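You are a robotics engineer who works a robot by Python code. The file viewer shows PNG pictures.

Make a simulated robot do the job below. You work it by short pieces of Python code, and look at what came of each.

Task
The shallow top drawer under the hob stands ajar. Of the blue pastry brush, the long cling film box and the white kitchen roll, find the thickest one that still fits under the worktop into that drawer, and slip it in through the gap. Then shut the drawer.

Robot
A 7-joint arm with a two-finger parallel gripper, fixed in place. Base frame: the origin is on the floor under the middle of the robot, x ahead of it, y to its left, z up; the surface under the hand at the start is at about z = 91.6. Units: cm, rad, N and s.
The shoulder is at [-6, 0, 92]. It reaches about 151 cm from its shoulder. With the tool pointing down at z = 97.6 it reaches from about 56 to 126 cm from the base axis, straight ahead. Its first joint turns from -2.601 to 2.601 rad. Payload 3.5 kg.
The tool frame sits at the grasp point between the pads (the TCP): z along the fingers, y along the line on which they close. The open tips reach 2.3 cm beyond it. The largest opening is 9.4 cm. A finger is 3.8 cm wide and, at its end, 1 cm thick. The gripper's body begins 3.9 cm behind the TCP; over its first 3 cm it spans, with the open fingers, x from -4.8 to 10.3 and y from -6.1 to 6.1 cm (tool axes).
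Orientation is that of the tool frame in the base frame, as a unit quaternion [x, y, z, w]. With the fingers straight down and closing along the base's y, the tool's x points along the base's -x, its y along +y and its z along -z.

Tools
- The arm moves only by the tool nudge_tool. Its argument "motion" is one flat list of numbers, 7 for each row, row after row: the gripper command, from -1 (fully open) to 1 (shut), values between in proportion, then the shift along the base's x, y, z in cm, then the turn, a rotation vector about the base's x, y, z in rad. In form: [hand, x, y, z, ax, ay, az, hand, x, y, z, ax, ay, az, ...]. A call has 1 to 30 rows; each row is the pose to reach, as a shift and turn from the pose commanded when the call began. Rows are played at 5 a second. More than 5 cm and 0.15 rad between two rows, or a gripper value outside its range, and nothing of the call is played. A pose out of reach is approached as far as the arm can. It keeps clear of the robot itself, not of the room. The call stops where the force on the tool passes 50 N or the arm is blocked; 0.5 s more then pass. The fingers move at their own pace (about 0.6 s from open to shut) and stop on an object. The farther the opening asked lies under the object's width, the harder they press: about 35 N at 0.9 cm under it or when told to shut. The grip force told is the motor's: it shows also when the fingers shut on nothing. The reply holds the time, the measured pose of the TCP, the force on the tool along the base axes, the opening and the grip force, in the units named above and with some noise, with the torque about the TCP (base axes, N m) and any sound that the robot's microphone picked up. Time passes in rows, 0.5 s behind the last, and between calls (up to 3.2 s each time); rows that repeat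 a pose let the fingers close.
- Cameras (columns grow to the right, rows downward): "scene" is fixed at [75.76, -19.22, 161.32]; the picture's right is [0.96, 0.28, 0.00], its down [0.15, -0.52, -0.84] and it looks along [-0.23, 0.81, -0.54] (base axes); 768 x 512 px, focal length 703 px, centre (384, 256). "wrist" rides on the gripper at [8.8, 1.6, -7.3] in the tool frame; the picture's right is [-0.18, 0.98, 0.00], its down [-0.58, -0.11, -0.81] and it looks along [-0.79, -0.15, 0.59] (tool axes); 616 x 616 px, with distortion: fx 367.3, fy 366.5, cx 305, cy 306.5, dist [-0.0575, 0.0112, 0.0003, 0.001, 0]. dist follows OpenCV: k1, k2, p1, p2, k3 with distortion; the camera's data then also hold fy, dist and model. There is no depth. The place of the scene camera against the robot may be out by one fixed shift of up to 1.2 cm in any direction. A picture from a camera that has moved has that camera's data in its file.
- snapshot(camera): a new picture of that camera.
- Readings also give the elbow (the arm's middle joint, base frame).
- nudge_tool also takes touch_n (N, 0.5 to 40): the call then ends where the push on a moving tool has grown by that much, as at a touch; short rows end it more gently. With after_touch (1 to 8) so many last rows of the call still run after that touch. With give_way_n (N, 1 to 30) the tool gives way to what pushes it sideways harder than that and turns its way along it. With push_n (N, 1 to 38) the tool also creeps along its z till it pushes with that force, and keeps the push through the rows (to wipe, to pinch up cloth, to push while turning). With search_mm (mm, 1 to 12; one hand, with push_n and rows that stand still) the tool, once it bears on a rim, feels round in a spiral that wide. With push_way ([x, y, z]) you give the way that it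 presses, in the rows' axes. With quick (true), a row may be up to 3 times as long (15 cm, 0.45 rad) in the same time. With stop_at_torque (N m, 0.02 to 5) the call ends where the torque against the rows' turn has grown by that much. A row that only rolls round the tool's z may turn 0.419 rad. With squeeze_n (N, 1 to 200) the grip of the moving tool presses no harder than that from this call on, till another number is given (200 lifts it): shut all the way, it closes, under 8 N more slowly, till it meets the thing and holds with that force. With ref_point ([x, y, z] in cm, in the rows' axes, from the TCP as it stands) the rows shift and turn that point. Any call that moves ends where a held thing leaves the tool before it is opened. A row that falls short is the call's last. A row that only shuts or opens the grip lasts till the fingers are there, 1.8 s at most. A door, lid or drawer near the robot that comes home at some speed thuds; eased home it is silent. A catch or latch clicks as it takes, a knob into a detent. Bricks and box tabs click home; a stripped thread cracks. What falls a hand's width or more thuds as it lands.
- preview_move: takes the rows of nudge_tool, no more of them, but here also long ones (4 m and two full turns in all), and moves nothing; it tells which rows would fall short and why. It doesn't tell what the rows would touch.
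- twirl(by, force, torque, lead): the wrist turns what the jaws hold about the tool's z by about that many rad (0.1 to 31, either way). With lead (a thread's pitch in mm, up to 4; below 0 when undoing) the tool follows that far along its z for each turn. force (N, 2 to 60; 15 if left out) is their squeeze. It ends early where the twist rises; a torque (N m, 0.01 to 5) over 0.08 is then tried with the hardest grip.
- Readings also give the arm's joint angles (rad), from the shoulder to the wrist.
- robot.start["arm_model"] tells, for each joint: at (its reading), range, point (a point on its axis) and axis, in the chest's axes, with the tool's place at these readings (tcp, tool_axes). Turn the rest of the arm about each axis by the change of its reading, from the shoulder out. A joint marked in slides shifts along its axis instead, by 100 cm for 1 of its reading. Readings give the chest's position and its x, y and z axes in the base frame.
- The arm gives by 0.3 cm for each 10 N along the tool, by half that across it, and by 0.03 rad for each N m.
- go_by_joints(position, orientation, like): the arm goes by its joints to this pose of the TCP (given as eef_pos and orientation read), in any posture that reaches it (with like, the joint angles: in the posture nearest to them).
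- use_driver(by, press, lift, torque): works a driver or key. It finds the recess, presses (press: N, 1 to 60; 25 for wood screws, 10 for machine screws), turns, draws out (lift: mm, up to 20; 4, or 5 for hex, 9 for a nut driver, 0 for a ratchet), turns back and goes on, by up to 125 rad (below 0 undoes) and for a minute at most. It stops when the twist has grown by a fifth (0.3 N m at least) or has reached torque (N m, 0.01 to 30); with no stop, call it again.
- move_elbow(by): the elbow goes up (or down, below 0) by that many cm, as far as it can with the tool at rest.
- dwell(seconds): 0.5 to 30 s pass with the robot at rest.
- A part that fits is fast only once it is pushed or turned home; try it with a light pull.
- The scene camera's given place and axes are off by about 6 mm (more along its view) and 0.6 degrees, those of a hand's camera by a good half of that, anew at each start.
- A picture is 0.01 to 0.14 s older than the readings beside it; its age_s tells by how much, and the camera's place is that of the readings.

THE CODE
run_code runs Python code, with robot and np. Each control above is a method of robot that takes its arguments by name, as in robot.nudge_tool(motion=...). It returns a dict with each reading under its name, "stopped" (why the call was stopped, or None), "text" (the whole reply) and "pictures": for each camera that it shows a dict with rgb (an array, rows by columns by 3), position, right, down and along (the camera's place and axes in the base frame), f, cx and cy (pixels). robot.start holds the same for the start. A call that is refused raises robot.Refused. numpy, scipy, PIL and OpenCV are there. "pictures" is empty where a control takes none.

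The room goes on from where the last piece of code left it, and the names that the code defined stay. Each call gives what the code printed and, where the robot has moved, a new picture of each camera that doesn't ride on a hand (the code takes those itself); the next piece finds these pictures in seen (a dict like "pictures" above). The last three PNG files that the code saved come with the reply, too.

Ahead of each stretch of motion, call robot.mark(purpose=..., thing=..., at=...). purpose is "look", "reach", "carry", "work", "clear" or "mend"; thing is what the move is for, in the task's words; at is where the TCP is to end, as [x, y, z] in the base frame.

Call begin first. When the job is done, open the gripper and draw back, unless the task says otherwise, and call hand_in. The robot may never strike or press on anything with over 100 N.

Request:
begin()

```text
The code runs in /workdir/runs/start0.
t: 0.0
eef_pos: [70.51, 83.95, 121.25]
orientation: [0.0, 1.0, -0.001, 0.0]
wrist_force: [-0.5, -0.4, 0.4]
ft_torque: [0.01, -0.01, 0.01]
grip_width: 9.4
grip_force: 0.0
joint angles: [-0.831, 1.96, 0.344, 0.344, 0.0, -1.96, 0.829]
elbow: [64.39, 76.85, 134.93]
chest position: [-6.07, 0.13, 91.87]
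chest axes: [[1.0, 0.0004, 0.0002], [-0.0004, 1.0, -0.0016], [-0.0002, 0.0016, 1.0]]
at 0 s; pictures: scene
```

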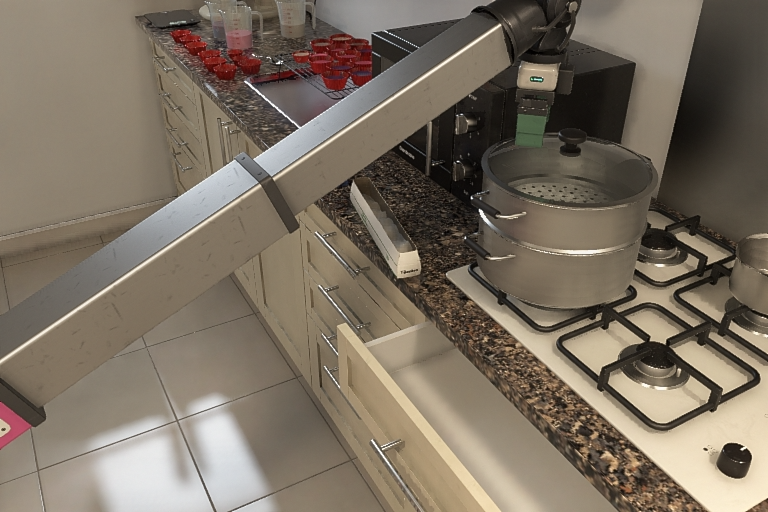

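```python
from PIL import Image
print(robot.start.keys())
print(robot.start['text'])
print(robot.start['arm_model'])
s=robot.snapshot(camera='scene'); w=robot.snapshot(camera='wrist')
S0=s['pictures']['scene']; W0=w['pictures']['wrist']
print({k:v for k,v in S0.items() if k!='rgb'});print({k:v for k,v in W0.items() if k!='rgb'})
Image.fromarray(S0['rgb']).resize((1536,1024),Image.LANCZOS).save('s0.png')
Image.fromarray(W0['rgb']).resize((1232,1232),Image.LANCZOS).save('w0.png')
```

```text
dict_keys(['stopped', 'text', 't', 'eef_pos', 'orientation', 'wrist_force', 'ft_torque', 'grip_width', 'grip_force', 'joint angles', 'elbow', 'chest position', 'chest axes', 'pictures', 'arm_model'])
t: 0.0
eef_pos: [70.51, 83.95, 121.25]
orientation: [0.0, 1.0, -0.001, 0.0]
wrist_force: [-0.5, -0.4, 0.4]
ft_torque: [0.01, -0.01, 0.01]
grip_width: 9.4
grip_force: 0.0
joint angles: [-0.831, 1.96, 0.344, 0.344, 0.0, -1.96, 0.829]
elbow: [64.39, 76.85, 134.93]
chest position: [-6.07, 0.13, 91.87]
chest axes: [[1.0, 0.0004, 0.0002], [-0.0004, 1.0, -0.0016], [-0.0002, 0.0016, 1.0]]
{'at': [-0.83008, 1.96018, 0.34418, 0.34418, 0.00035, -1.95983, 0.82973], 'range': [[-2.56563, 2.56563], [0.66323, 2.40855], [0.0, 0.40143], [0.0, 0.40143], [-2.86234, 2.86234], [-2.00713, 2.00713], [-3.00197, 3.00197]], 'point': [[0.02, -0.13, -12.91], [0.02, -0.15, 0.09], [47.73, 51.98, 29.17], [70.46, 76.81, 43.03], [70.46, 76.81, 43.03], [76.71, 83.63, 46.83], [76.71, 83.65, 40.33]], 'axis': [[-0.0002, 0.0016, -1.0], [0.738, -0.6748, -0.0012], [0.6244, 0.6821, 0.3806], [0.6244, 0.6821, 0.3806], [0.6244, 0.6821, 0.3806], [0.7381, -0.6747, -0.0015], [-0.0001, 0.0021, -1.0]], 'slides': [False, False, True, True, False, False, False], 'tcp': [76.7, 83.67, 29.63], 'tool_axes': [[-1.0, -0.0005, 0.0001], [-0.0005,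 1.0, 0.0021], [-0.0001, 0.0021, -1.0]]}
{'position': array([ 75.76, -19.22, 161.32]), 'right': array([0.9601, 0.2796, 0.    ]), 'down': array([ 0.1517, -0.521 , -0.84  ]), 'along': array([-0.2348,  0.8065, -0.5427]), 'f': 703.4, 'cx': 384.0, 'cy': 256.0, 'age_s': 0.099}
{'position': array([ 61.93,  85.7 , 128.39]), 'right': array([ 0.1827,  0.9832, -0.0011]), 'down': array([ 0.5815, -0.1072,  0.8064]), 'along': array([ 0.7927, -0.1479, -0.5913]), 'f': 367.3, 'cx': 305.0, 'cy': 306.5, 'fy': 366.5, 'dist': array([-0.0575,  0.0112,  0.0003,  0.001 ,  0.    ]), 'model': 'radial', 'age_s': 0.041}
at 0 s; pictures: s0.png, w0.png
```

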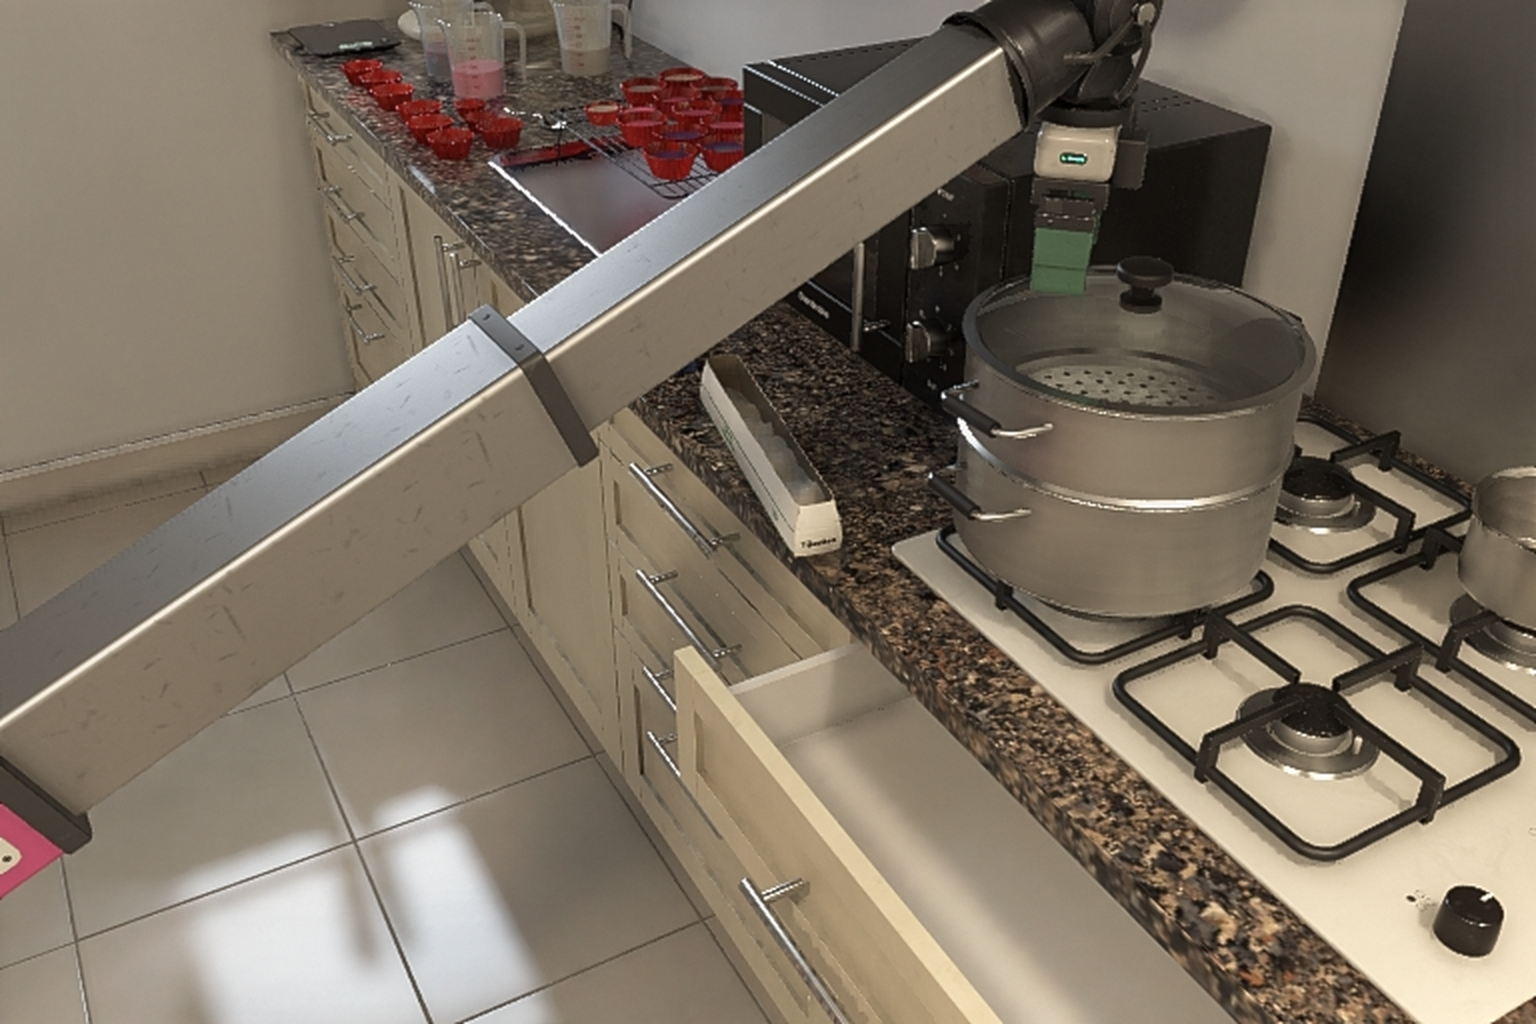

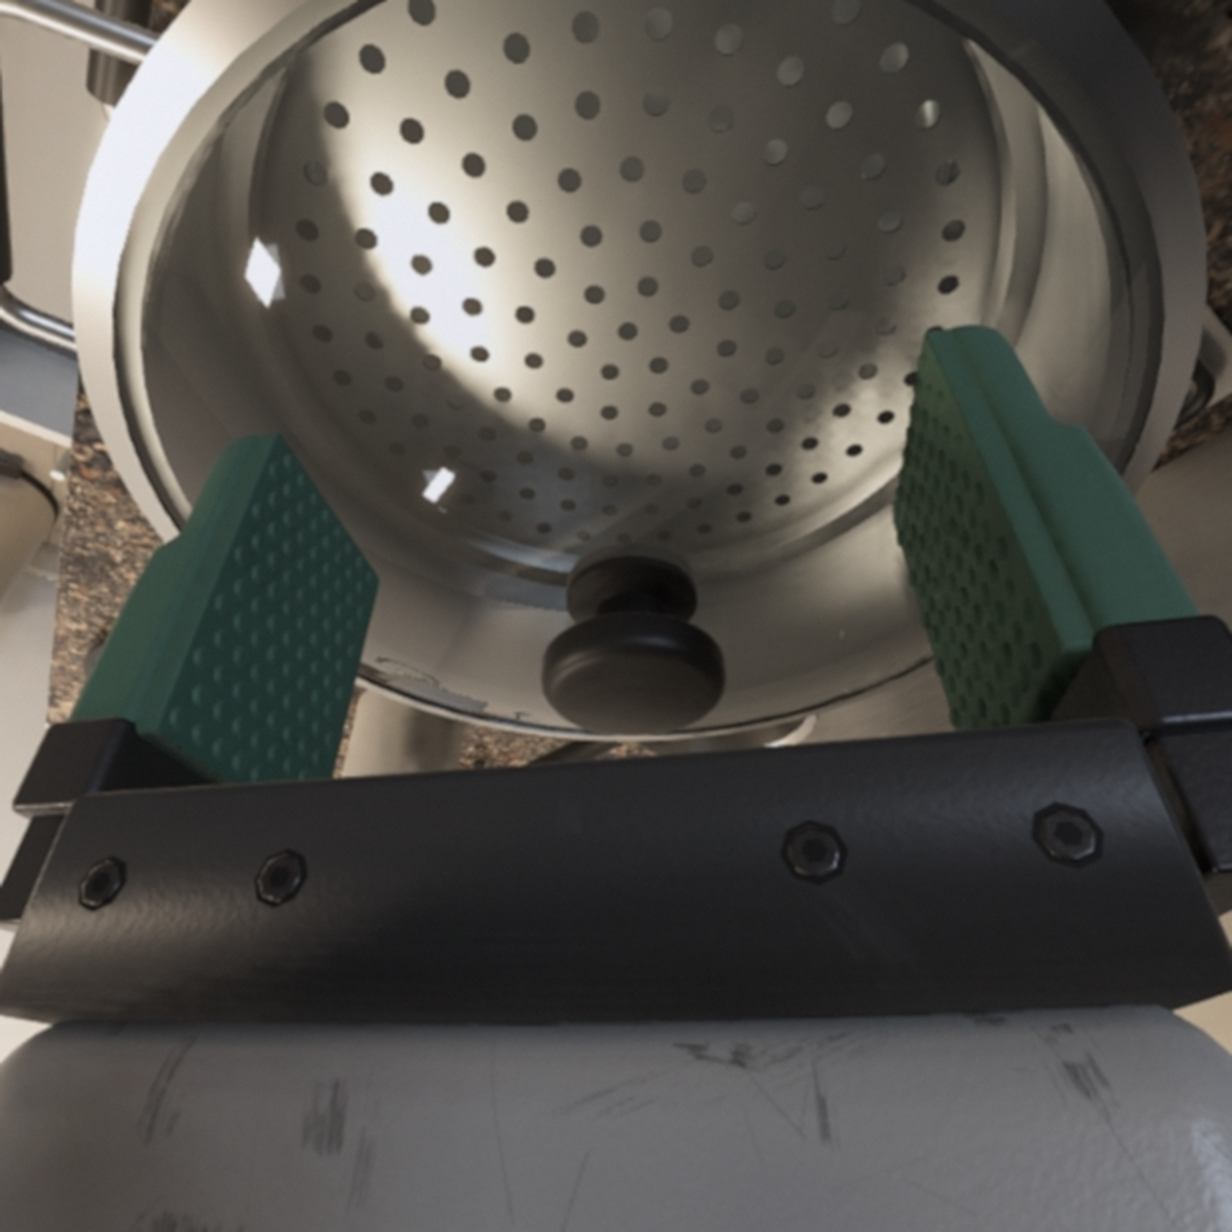

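```python
import cv2
from scipy.spatial.transform import Rotation as Rot
def ray(P,u,v):
    if 'dist' in P:
        K=np.array([[P['f'],0,P['cx']],[0,P['fy'],P['cy']],[0,0,1]])
        x,y=cv2.undistortPoints(np.array([[[u,v]]],float),K,np.array(P['dist']))[0,0]
    else:
        x,y=(u-P['cx'])/P['f'],(v-P['cy'])/P['f']
    d=np.array(P['along'])+x*np.array(P['right'])+y*np.array(P['down'])
    return np.array(P['position'],float),d/np.linalg.norm(d)
def onz(P,u,v,z):
    o,d=ray(P,u,v); return o+d*(z-o[2])/d[2]
def proj(P,X):
    X=np.atleast_2d(np.array(X,float))-np.array(P['position'])
    c=np.stack([X@np.array(P['right']),X@np.array(P['down']),X@np.array(P['along'])],1)
    if 'dist' in P:
        K=np.array([[P['f'],0,P['cx']],[0,P['fy'],P['cy']],[0,0,1]])
        return cv2.projectPoints(c,np.zeros(3),np.zeros(3),K,np.array(P['dist']))[0][:,0]
    return np.stack([P['cx']+P['f']*c[:,0]/c[:,2],P['cy']+P['f']*c[:,1]/c[:,2]],1)
def tri(obs):
    A=np.zeros((3,3));b=np.zeros(3)
    for P,u,v in obs:
        o,d=ray(P,u,v);M=np.eye(3)-np.outer(d,d);A+=M;b+=M@o
    X=np.linalg.solve(A,b)
    return X,[np.round(proj(P,X)[0]-[u,v],1) for P,u,v in obs]
def crop(P,x0,y0,x1,y1,k,name,grid=10,gain=1.0):
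    im=P['rgb'][y0:y1,x0:x1]
    im=cv2.resize(im,None,fx=k,fy=k,interpolation=cv2.INTER_CUBIC)
    im=np.clip(255*(im/255.)**(1/gain),0,255).astype(np.uint8).copy()
    for x in range((x0//grid+1)*grid,x1,grid):
        X=int((x-x0+0.5)*k);cv2.line(im,(X,0),(X,8),(0,255,255),1)
        if x%(2*grid)==0: cv2.putText(im,str(x),(X-14,22),0,0.45,(0,255,255),1)
    for y in range((y0//grid+1)*grid,y1,grid):
        Y=int((y-y0+0.5)*k);cv2.line(im,(0,Y),(8,Y),(0,255,255),1)
        if y%(2*grid)==0: cv2.putText(im,str(y),(10,Y+4),0,0.45,(0,255,255),1)
    Image.fromarray(im).save(name)
np.set_printoptions(precision=2,suppress=True)
for n,(u,v) in dict(far=(137,17),edge1=(398,280),edge2=(690,505),boxn1=(398,278),boxn2=(421,274),hob1=(446,273),hob2=(710,511)).items():
    print(n,onz(S0,u,v,91.6))
print(proj(S0,[70.51,83.95,121.25]))
print(tri([(S0,572,133),(W0,316,343)]))
crop(S0,320,150,470,300,8,'a.png',gain=1.3)
crop(S0,300,280,560,512,5,'b.png')
```

```text
far [-93.19 220.69  91.6 ]
edge1 [50.07 77.7  91.6 ]
edge2 [95.39 42.5  91.6 ]
boxn1 [49.91 78.29 91.6 ]
boxn2 [53.47 80.61 91.6 ]
hob1 [57.62 82.15 91.6 ]
hob2 [97.58 42.27 91.6 ]
[[541.7  117.62]]
(array([ 75.47,  83.5 , 119.87]), [array([ 1.8, -2.1]), array([-3.7, -8.3])])
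at 0 s; pictures: a.png, b.png
```

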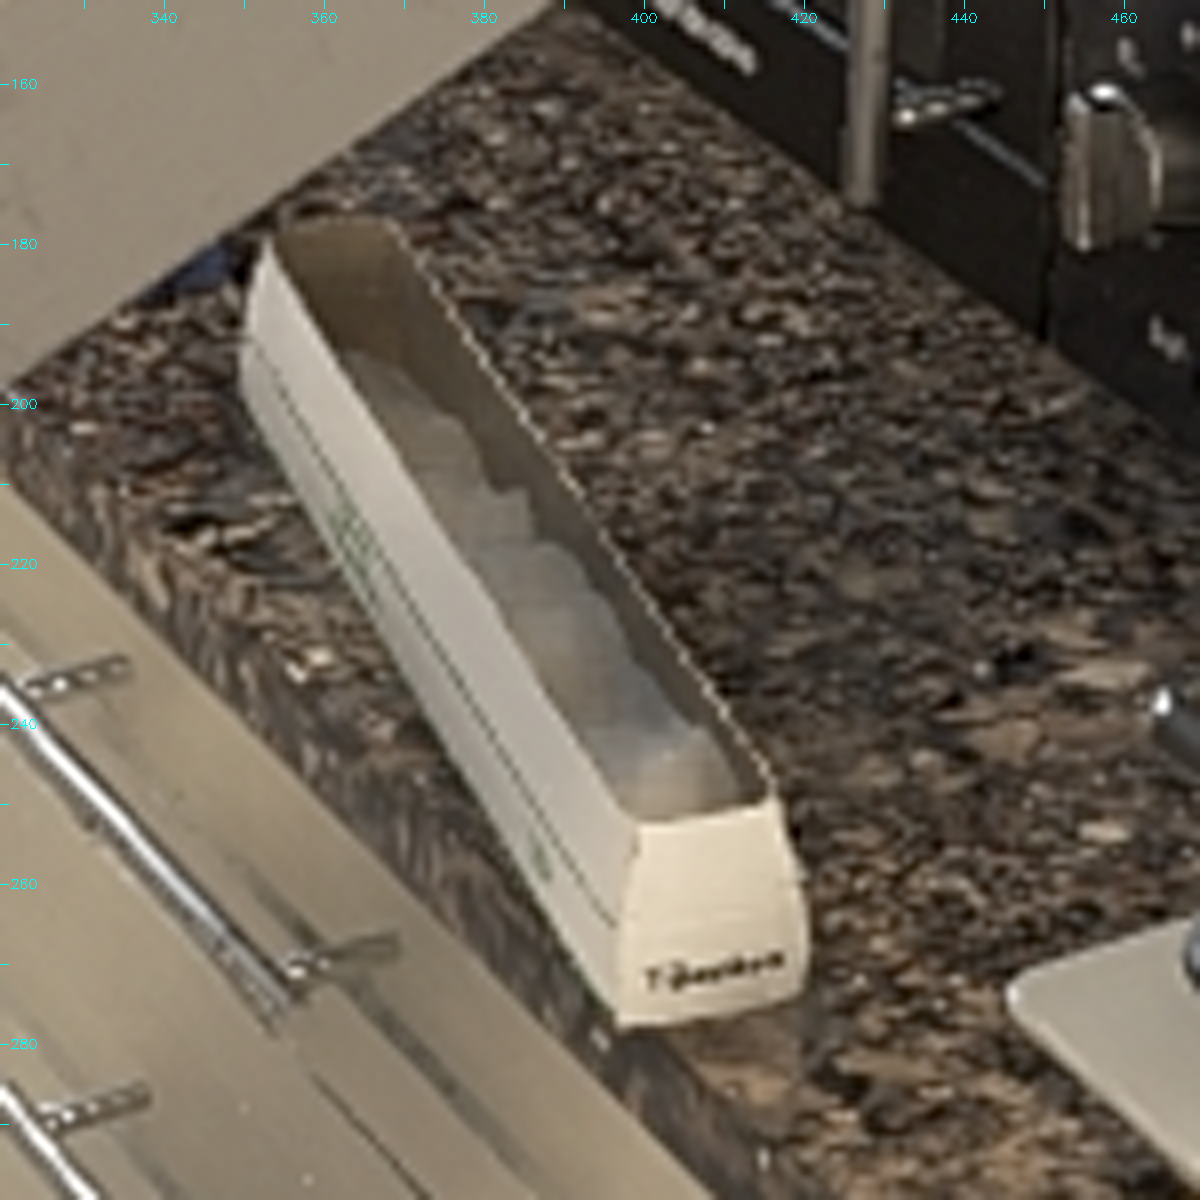

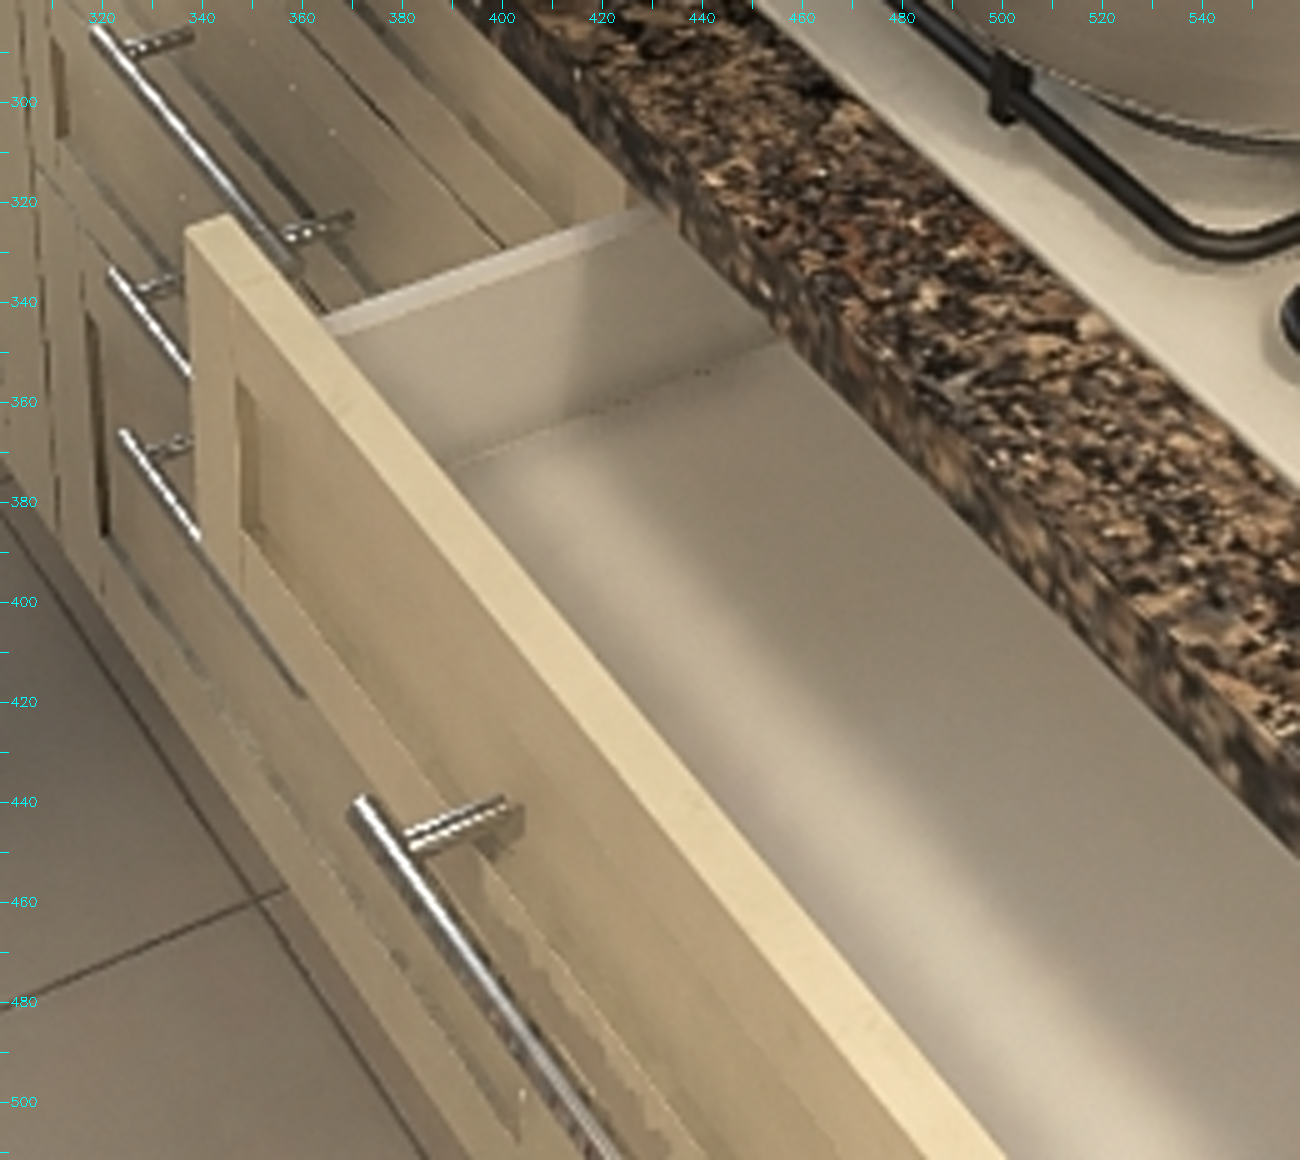

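```python
E=np.array([1,-1,0])/2**.5; N=np.array([1,1,0])/2**.5; Z=np.array([0,0,1.])
def enz(X): X=np.array(X);return np.array([X@E,X@N,X[2]])
def base(e,n,z): return e*E+n*N+z*Z
def onplane(P,u,v,nrm,c):
    o,d=ray(P,u,v);return o+d*(c-o@nrm)/(d@nrm)
for n,(u,v) in dict(boxNL=(396.7,277.5),boxNR=(419.6,273.3),boxFL=(349.5,198),hobA=(452,280),hobB=(560,376),hob2=(710,511),far=(137,17),oven1=(390,150),oven2=(450,192)).items():
    X=onz(S0,u,v,91.6);print(n,X,enz(X))
for z in (95.6,96.6,97.1):
  for n,(u,v) in dict(NL=(399,252),NR=(416,248.8),FL=(353,179),FR=(368.5,177)).items():
    X=onz(S0,u,v,z);print(z,n,X,enz(X))
for z in (87,88,88.6):
  for n,(u,v) in dict(fo=(336.5,325.5),fi=(345.5,322),fo2=(484,511),fi2=(501,511),wl=(424,315),wl2=(559.5,451),wl3=(320,210)).items():
    X=onz(S0,u,v,z);print(z,n,X,enz(X))
print(proj(S0,[[70.51-1.9,83.95-5.7,118.95],[70.51+1.9,83.95-5.7,118.95]]))
crop(S0,480,0,620,170,7,'a.png',gain=1.6)
crop(S0,130,0,400,200,5,'b.png',gain=1.2)
```

```text
boxNL [49.65 78.38 91.6 ] [-20.31  90.53  91.6 ]
boxNR [53.18 80.76 91.6 ] [-19.5  94.7  91.6]
boxFL [ 32.41 103.86  91.6 ] [-50.52  96.35  91.6 ]
hobA [59.07 80.32 91.6 ] [-15.03  98.56  91.6 ]
hobB [78.94 60.82 91.6 ] [12.81 98.83 91.6 ]
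hob2 [97.58 42.27 91.6 ] [39.11 98.89 91.6 ]
far [-93.19 220.69  91.6 ] [-221.95   90.16   91.6 ]
oven1 [ 33.96 129.46  91.6 ] [-67.53 115.56  91.6 ]
oven2 [ 52.06 112.38  91.6 ] [-42.66 116.28  91.6 ]
95.6 NL [49.47 80.4  95.6 ] [-21.87  91.83  95.6 ]
95.6 NR [52.05 82.24 95.6 ] [-21.35  94.96  95.6 ]
95.6 FL [ 32.93 104.89  95.6 ] [-50.88  97.46  95.6 ]
95.6 FR [ 35.74 106.67  95.6 ] [-50.15 100.7   95.6 ]
96.6 NL [49.87 78.89 96.6 ] [-20.52  91.05  96.6 ]
96.6 NR [52.41 80.7  96.6 ] [-20.    94.12  96.6 ]
96.6 FL [ 33.59 103.    96.6 ] [-49.08  96.58  96.6 ]
96.6 FR [ 36.35 104.75  96.6 ] [-48.37  99.78  96.6 ]
97.1 NL [50.07 78.13 97.1 ] [-19.84  90.65  97.1 ]
97.1 NR [52.59 79.92 97.1 ] [-19.33  93.7   97.1 ]
97.1 FL [ 33.91 102.06  97.1 ] [-48.18  96.14  97.1 ]
97.1 FR [ 36.66 103.8   97.1 ] [-47.47  99.32  97.1 ]
87 fo [41.95 68.22 87.  ] [-18.57  77.9   87.  ]
87 fi [43.1  69.54 87.  ] [-18.7   79.65  87.  ]
87 fo2 [71.96 38.45 87.  ] [23.7  78.07 87.  ]
87 fi2 [74.   39.04 87.  ] [24.72 79.93 87.  ]
87 wl [55.46 75.17 87.  ] [-13.93  92.37  87.  ]
87 wl2 [80.24 50.91 87.  ] [20.74 92.74 87.  ]
87 wl3 [ 25.16 104.98  87.  ] [-56.44  92.02  87.  ]
88 fo [42.4  67.04 88.  ] [-17.42  77.39  88.  ]
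88 fi [43.54 68.35 88.  ] [-17.54  79.12  88.  ]
88 fo2 [72.01 37.67 88.  ] [24.28 77.56 88.  ]
88 fi2 [74.02 38.26 88.  ] [25.29 79.39 88.  ]
88 wl [55.73 73.9  88.  ] [-12.84  91.66  88.  ]
88 wl2 [80.18 49.96 88.  ] [21.37 92.03 88.  ]
88 wl3 [ 25.84 103.31  88.  ] [-54.78  91.32  88.  ]
88.6 fo [42.68 66.34 88.6 ] [-16.73  77.08  88.6 ]
88.6 fi [43.8  67.63 88.6 ] [-16.85  78.8   88.6 ]
88.6 fo2 [72.04 37.2  88.6 ] [24.63 77.25 88.6 ]
88.6 fi2 [74.03 37.78 88.6 ] [25.63 79.07 88.6 ]
88.6 wl [55.9  73.13 88.6 ] [-12.19  91.24  88.6 ]
88.6 wl2 [80.15 49.4  88.6 ] [21.74 91.6  88.6 ]
88.6 wl3 [ 26.25 102.31  88.6 ] [-53.78  90.9   88.6 ]
[[522.85 145.16]
 [549.12 148.15]]
at 0 s; pictures: a.png, b.png
```

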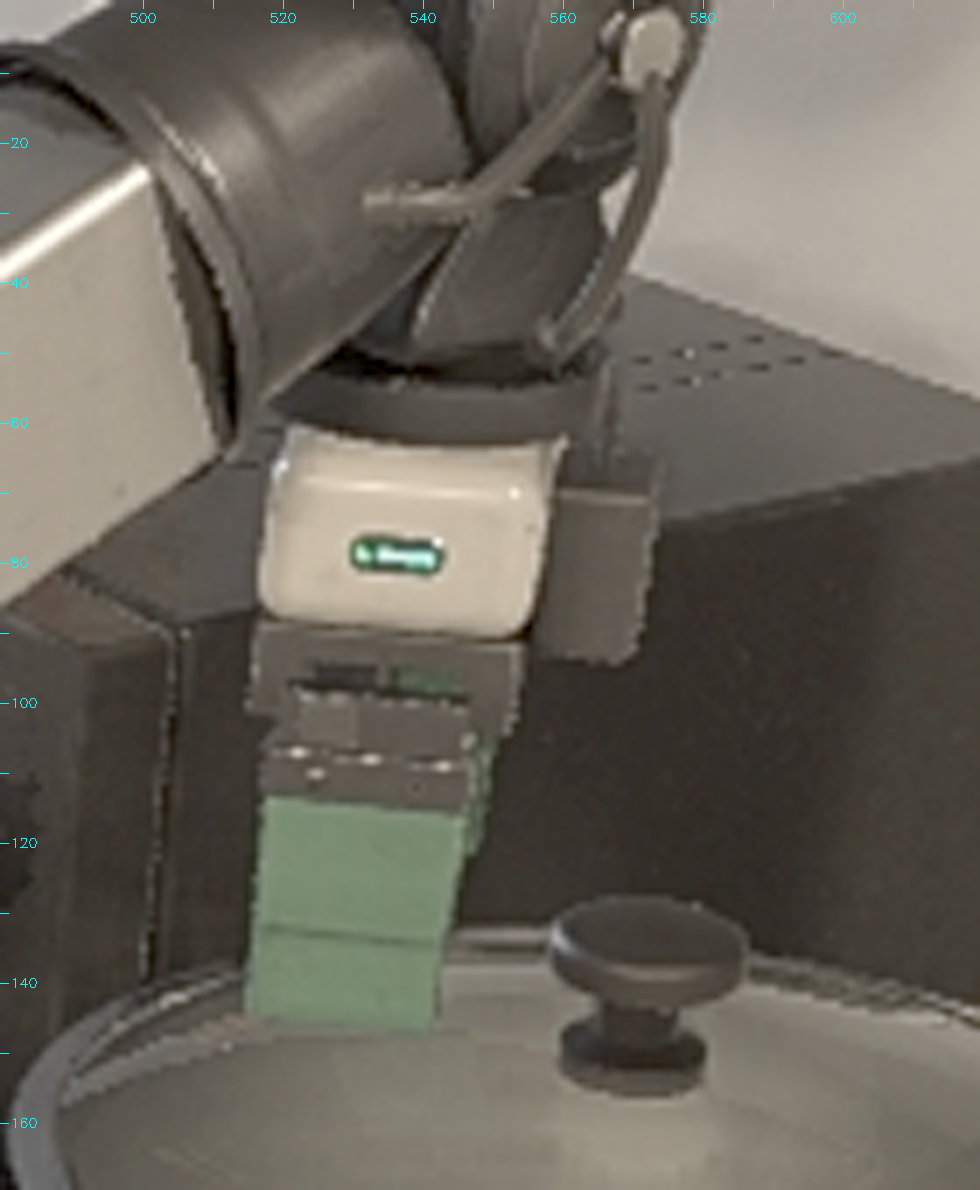

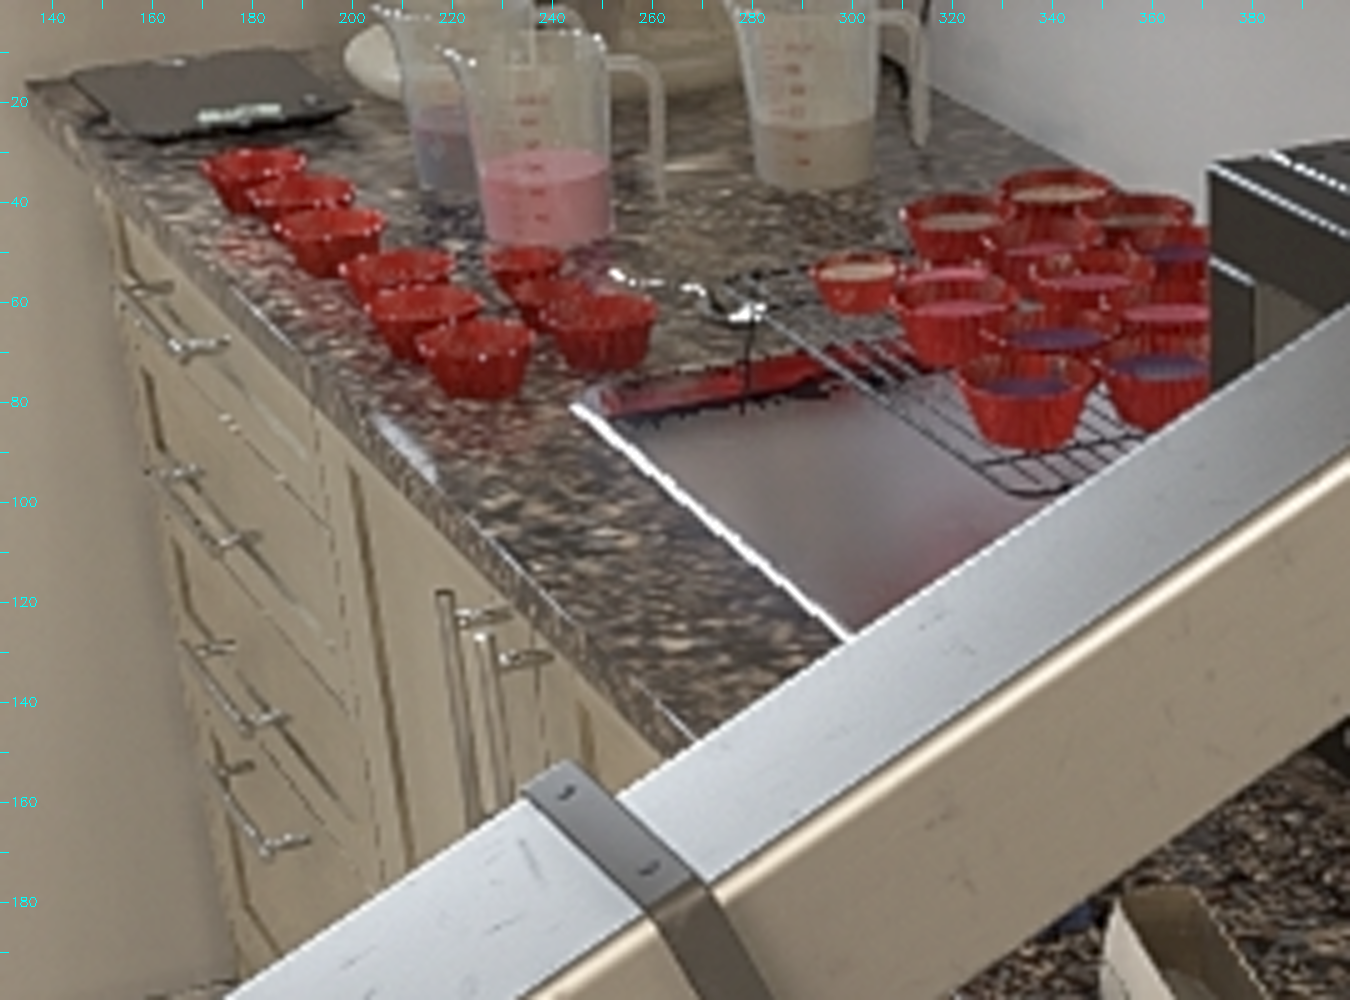

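```python
from scipy.interpolate import PchipInterpolator
cmd=dict(p=np.array(robot.start['eef_pos'],float),R=Rot.from_quat(robot.start['orientation']),g=-1.0)
def Rdown(deg):  # tool x at this heading, fingers down
    a=np.radians(deg);x=np.array([np.cos(a),np.sin(a),0]);z=-Z
    return Rot.from_matrix(np.stack([x,np.cross(z,x),z],1))
def gw(w): return 1-2*w/9.4
def plan(wps,v=3.0,w=0.11,nmin=2):
    K=[np.r_[cmd['g'],0,0,0,0,0,0]]
    for p,R,g in wps: K.append(np.r_[g,np.array(p)-cmd['p'],(R*cmd['R'].inv()).as_rotvec()])
    K=np.array(K);d=np.diff(K,axis=0)
    L=np.maximum(np.maximum(np.linalg.norm(d[:,1:4],axis=1)/v,np.linalg.norm(d[:,4:],axis=1)/w),1e-3)
    s=np.r_[0,np.cumsum(L)];f=PchipInterpolator(s,K)
    n=max(nmin,int(np.ceil(s[-1]*1.25)))
    t=np.arange(1,n+1)/n;a=0.2
    q=np.where(t<a,t*t/(2*a),np.where(t>1-a,1-a-(1-t)**2/(2*a),t-a/2))/(1-a)
    rows=f(np.clip(q,0,1)*s[-1]);rows[:,0]=np.clip(rows[:,0],-1,1)
    return rows
def play(rows,**kw):
    rows=np.array(rows)
    r=robot.nudge_tool(motion=[float(x) for x in rows.ravel()],**kw)
    if r['stopped']:
        cmd['p']=np.array(r['eef_pos'],float);cmd['R']=Rot.from_quat(r['orientation'])
    else:
        cmd['p']=cmd['p']+rows[-1,1:4];cmd['R']=Rot.from_rotvec(rows[-1,4:])*cmd['R']
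    cmd['g']=rows[-1,0]
    print(r['text']);print('enz',enz(r['eef_pos']),'cmd',enz(cmd['p']))
    return r
def prev(rows): print(len(rows),robot.preview_move(motion=[float(x) for x in np.array(rows).ravel()])['text'])
def snap(c): return robot.snapshot(camera=c)['pictures'][c]
def big(P,name,k=2,gain=1.0):
    im=cv2.resize(P['rgb'],None,fx=k,fy=k,interpolation=cv2.INTER_CUBIC)
    Image.fromarray(np.clip(255*(im/255.)**(1/gain),0,255).astype(np.uint8)).save(name)
tgt=base(-35,96,117)
rows=plan([(base(-12,107,124),Rdown(177),-1),(base(-24,100,123.5),Rdown(150),-1),(tgt,Rdown(124),-1)])
prev(rows);print(rows)
robot.mark(purpose='reach',thing='long cling film box',at=[float(x) for x in tgt])
r=play(rows)
W1=snap('wrist');S1=snap('scene');big(W1,'w.png');big(S1,'s.png')
```

```text
14 every row is in reach
[[ -1.    -0.37   0.     0.42   0.    -0.    -0.  ]
 [ -1.    -1.49   0.05   1.69   0.    -0.    -0.02]
 [ -1.    -3.5    0.21   2.75   0.    -0.    -0.06]
 [ -1.    -6.06   0.59   2.72   0.    -0.    -0.12]
 [ -1.    -8.87   1.25   2.66   0.    -0.    -0.22]
 [ -1.   -11.74   2.07   2.55   0.    -0.    -0.32]
 [ -1.   -14.55   2.97   2.4    0.    -0.    -0.44]
 [ -1.   -17.12   3.85   2.22   0.    -0.    -0.54]
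 [ -1.   -19.52   4.76   1.59   0.    -0.    -0.63]
 [ -1.   -21.83   5.76   0.4    0.    -0.    -0.73]
 [ -1.   -24.05   6.83  -1.2    0.    -0.    -0.82]
 [ -1.   -25.92   7.84  -2.84   0.    -0.    -0.91]
 [ -1.   -27.02   8.47  -3.89   0.    -0.    -0.96]
 [ -1.   -27.38   8.68  -4.25   0.    -0.    -0.98]]
t: 4.0
eef_pos: [43.34, 92.55, 117.2]
orientation: [0.469, 0.883, -0.001, 0.003]
wrist_force: [0.0, -0.1, -0.2]
ft_torque: [-0.01, -0.01, -0.03]
grip_width: 9.4
grip_force: 0.0
joint angles: [-1.08, 1.958, 0.295, 0.295, -0.005, -1.957, 2.054]
elbow: [39.07, 84.4, 130.92]
joints allow a turn about the tool's z of: [0.873, -1.571]
chest position: [-6.09, 0.15, 91.87]
chest axes: [[1.0, 0.0001, 0.0004], [-0.0001, 1.0, -0.0017], [-0.0004, 0.0017, 1.0]]
enz [-34.8   96.09 117.2 ] cmd [-35.  96. 117.]
at 4 s; pictures: scene, w.png, s.png
```

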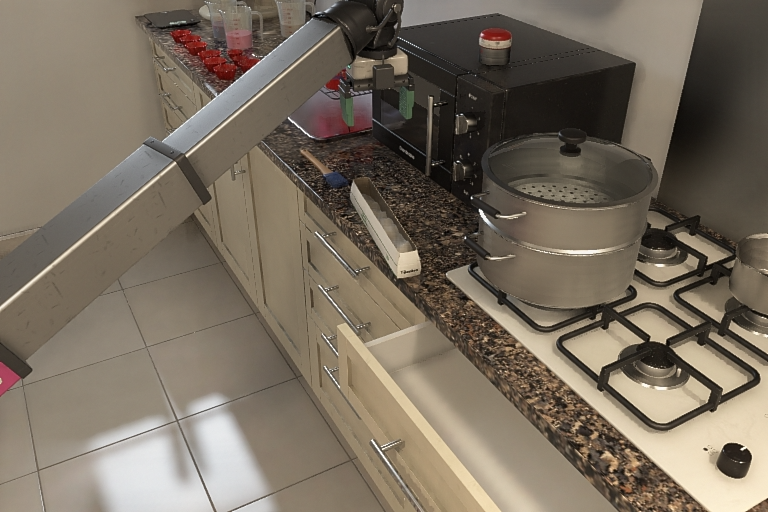

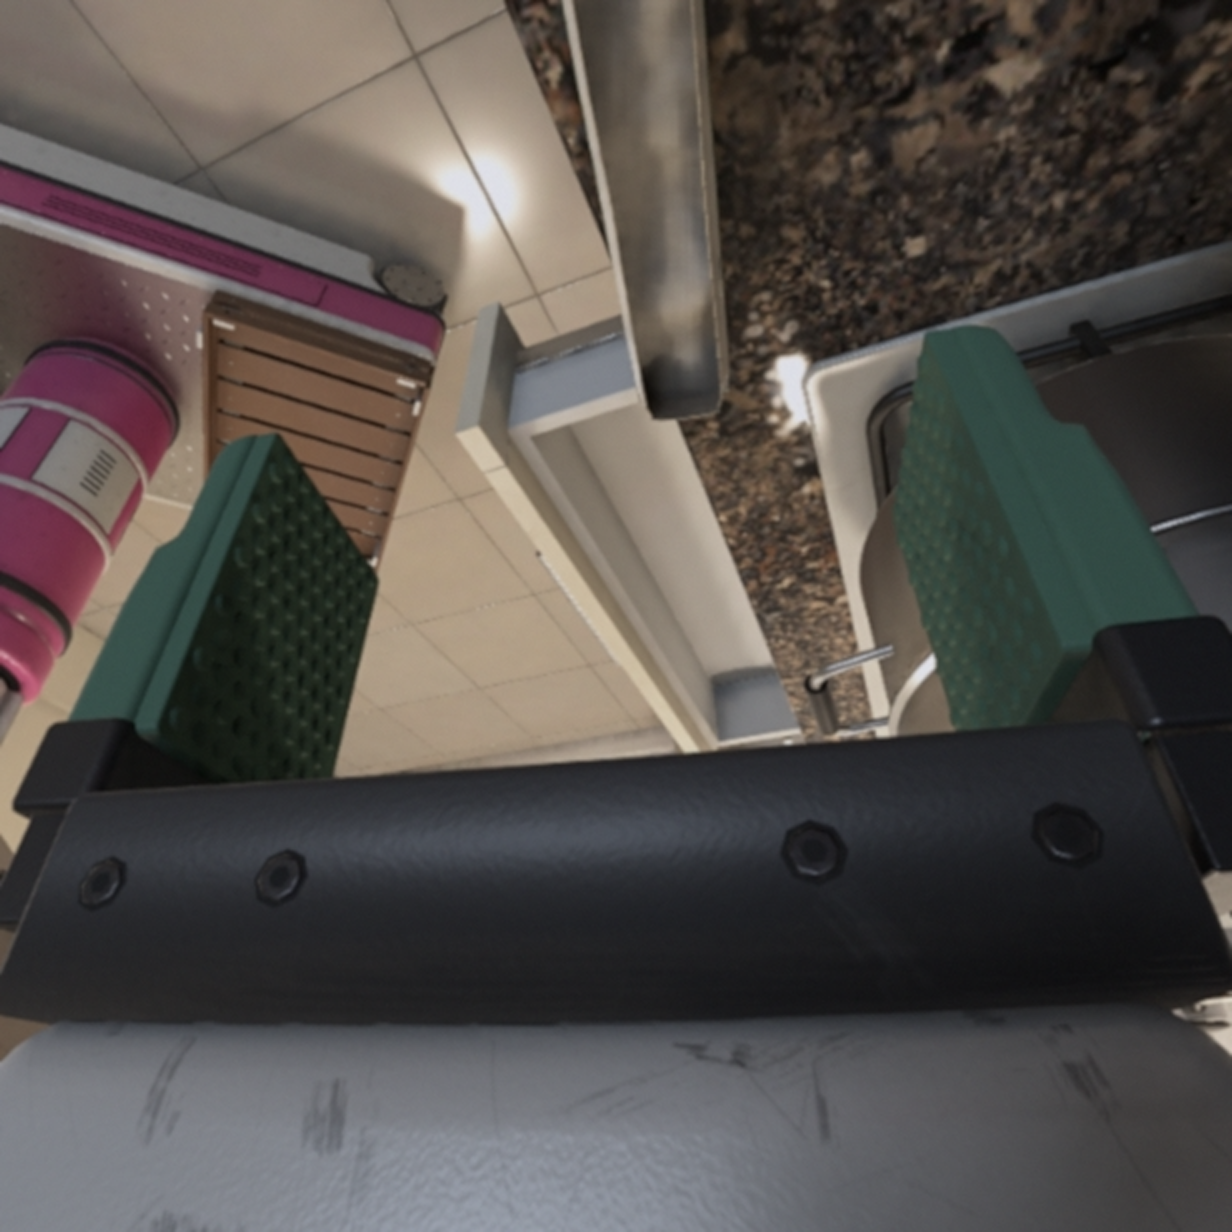

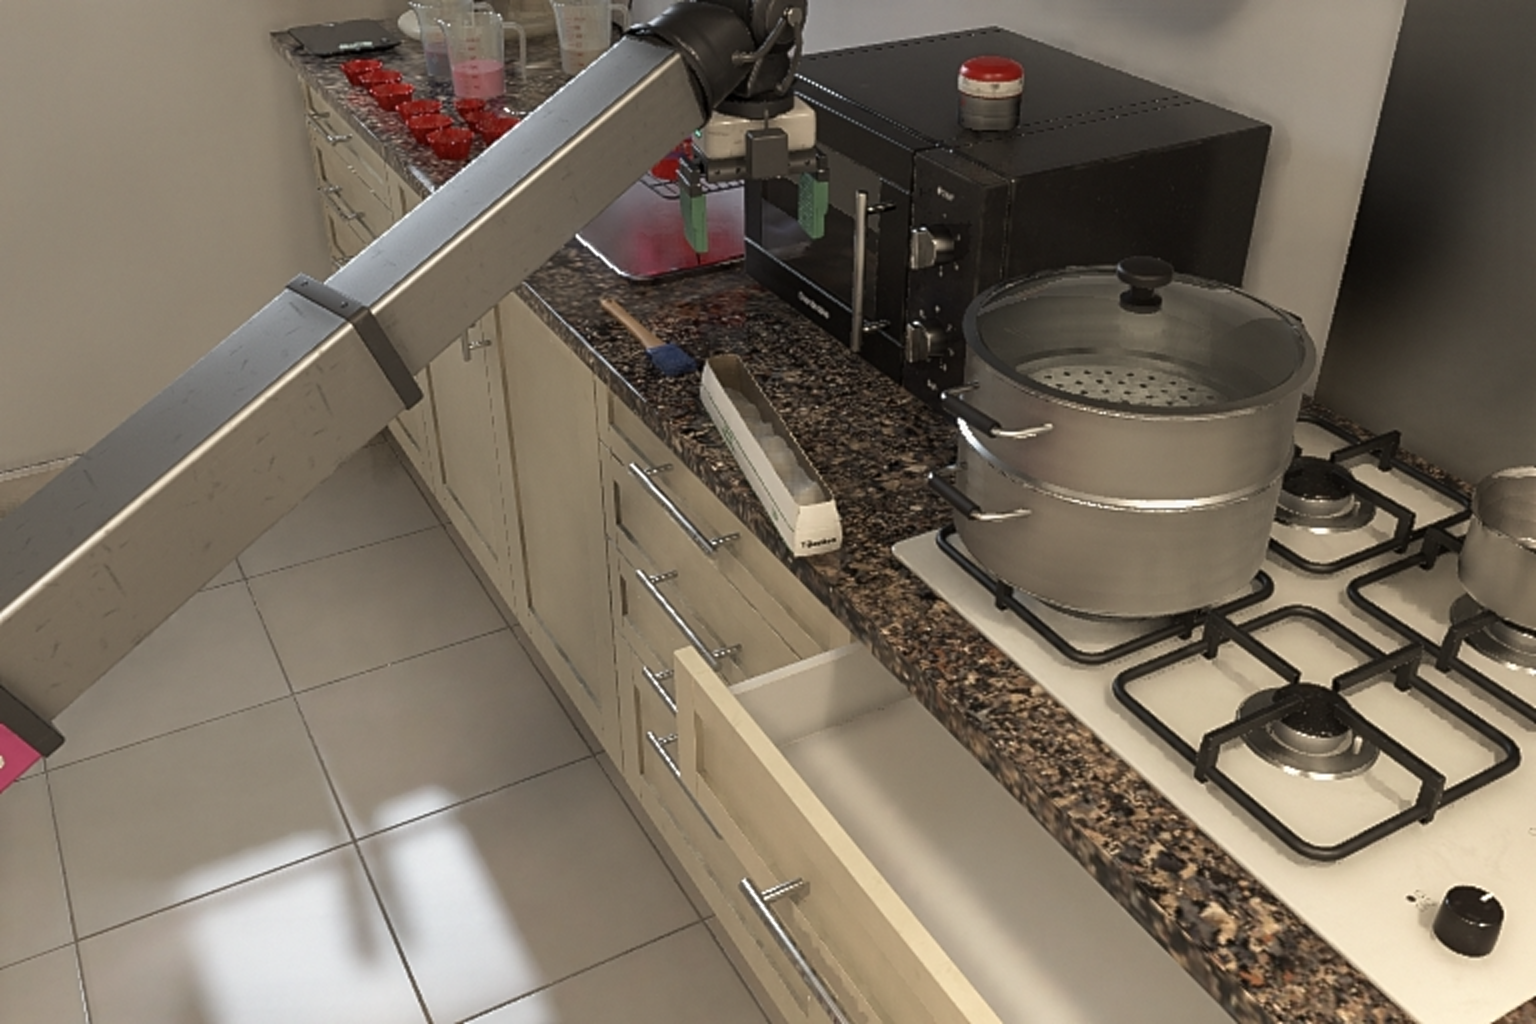

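```python
crop(W1,210,120,430,260,6,'a.png',gain=1.2)
crop(W1,300,290,460,390,8,'b.png',gain=1.2)
crop(S1,320,30,440,140,9,'c.png',gain=1.5)
print({k:v for k,v in W1.items() if k!='rgb'})
r1=robot.snapshot(camera='wrist');print(r1['text'])
Rm=Rot.from_quat(r1['orientation']);p=np.array(r1['eef_pos'])
for y in (-5.7,-4.7,4.7,5.7):
    print(y,proj(S1,p+Rm.apply([-1.9,y,2.3])),proj(W1,p+Rm.apply([[1.9,y,2.3],[-1.9,y,2.3]])).ravel())
```

```text
{'position': array([ 39.79, 100.83, 124.42]), 'right': array([0.92, 0.4 , 0.  ]), 'down': array([ 0.23, -0.54,  0.81]), 'along': array([ 0.32, -0.74, -0.59]), 'f': 367.3, 'cx': 305.0, 'cy': 306.5, 'fy': 366.5, 'dist': array([-0.06,  0.01,  0.  ,  0.  ,  0.  ]), 'model': 'radial', 'age_s': 0.038}
taken
Traceback (most recent call last):
  File "code5", line 7, in <module>
    Rm=Rot.from_quat(r1['orientation']);p=np.array(r1['eef_pos'])
                     ~~^^^^^^^^^^^^^^^
KeyError: 'orientation'
at 4 s; pictures: a.png, b.png, c.png
```

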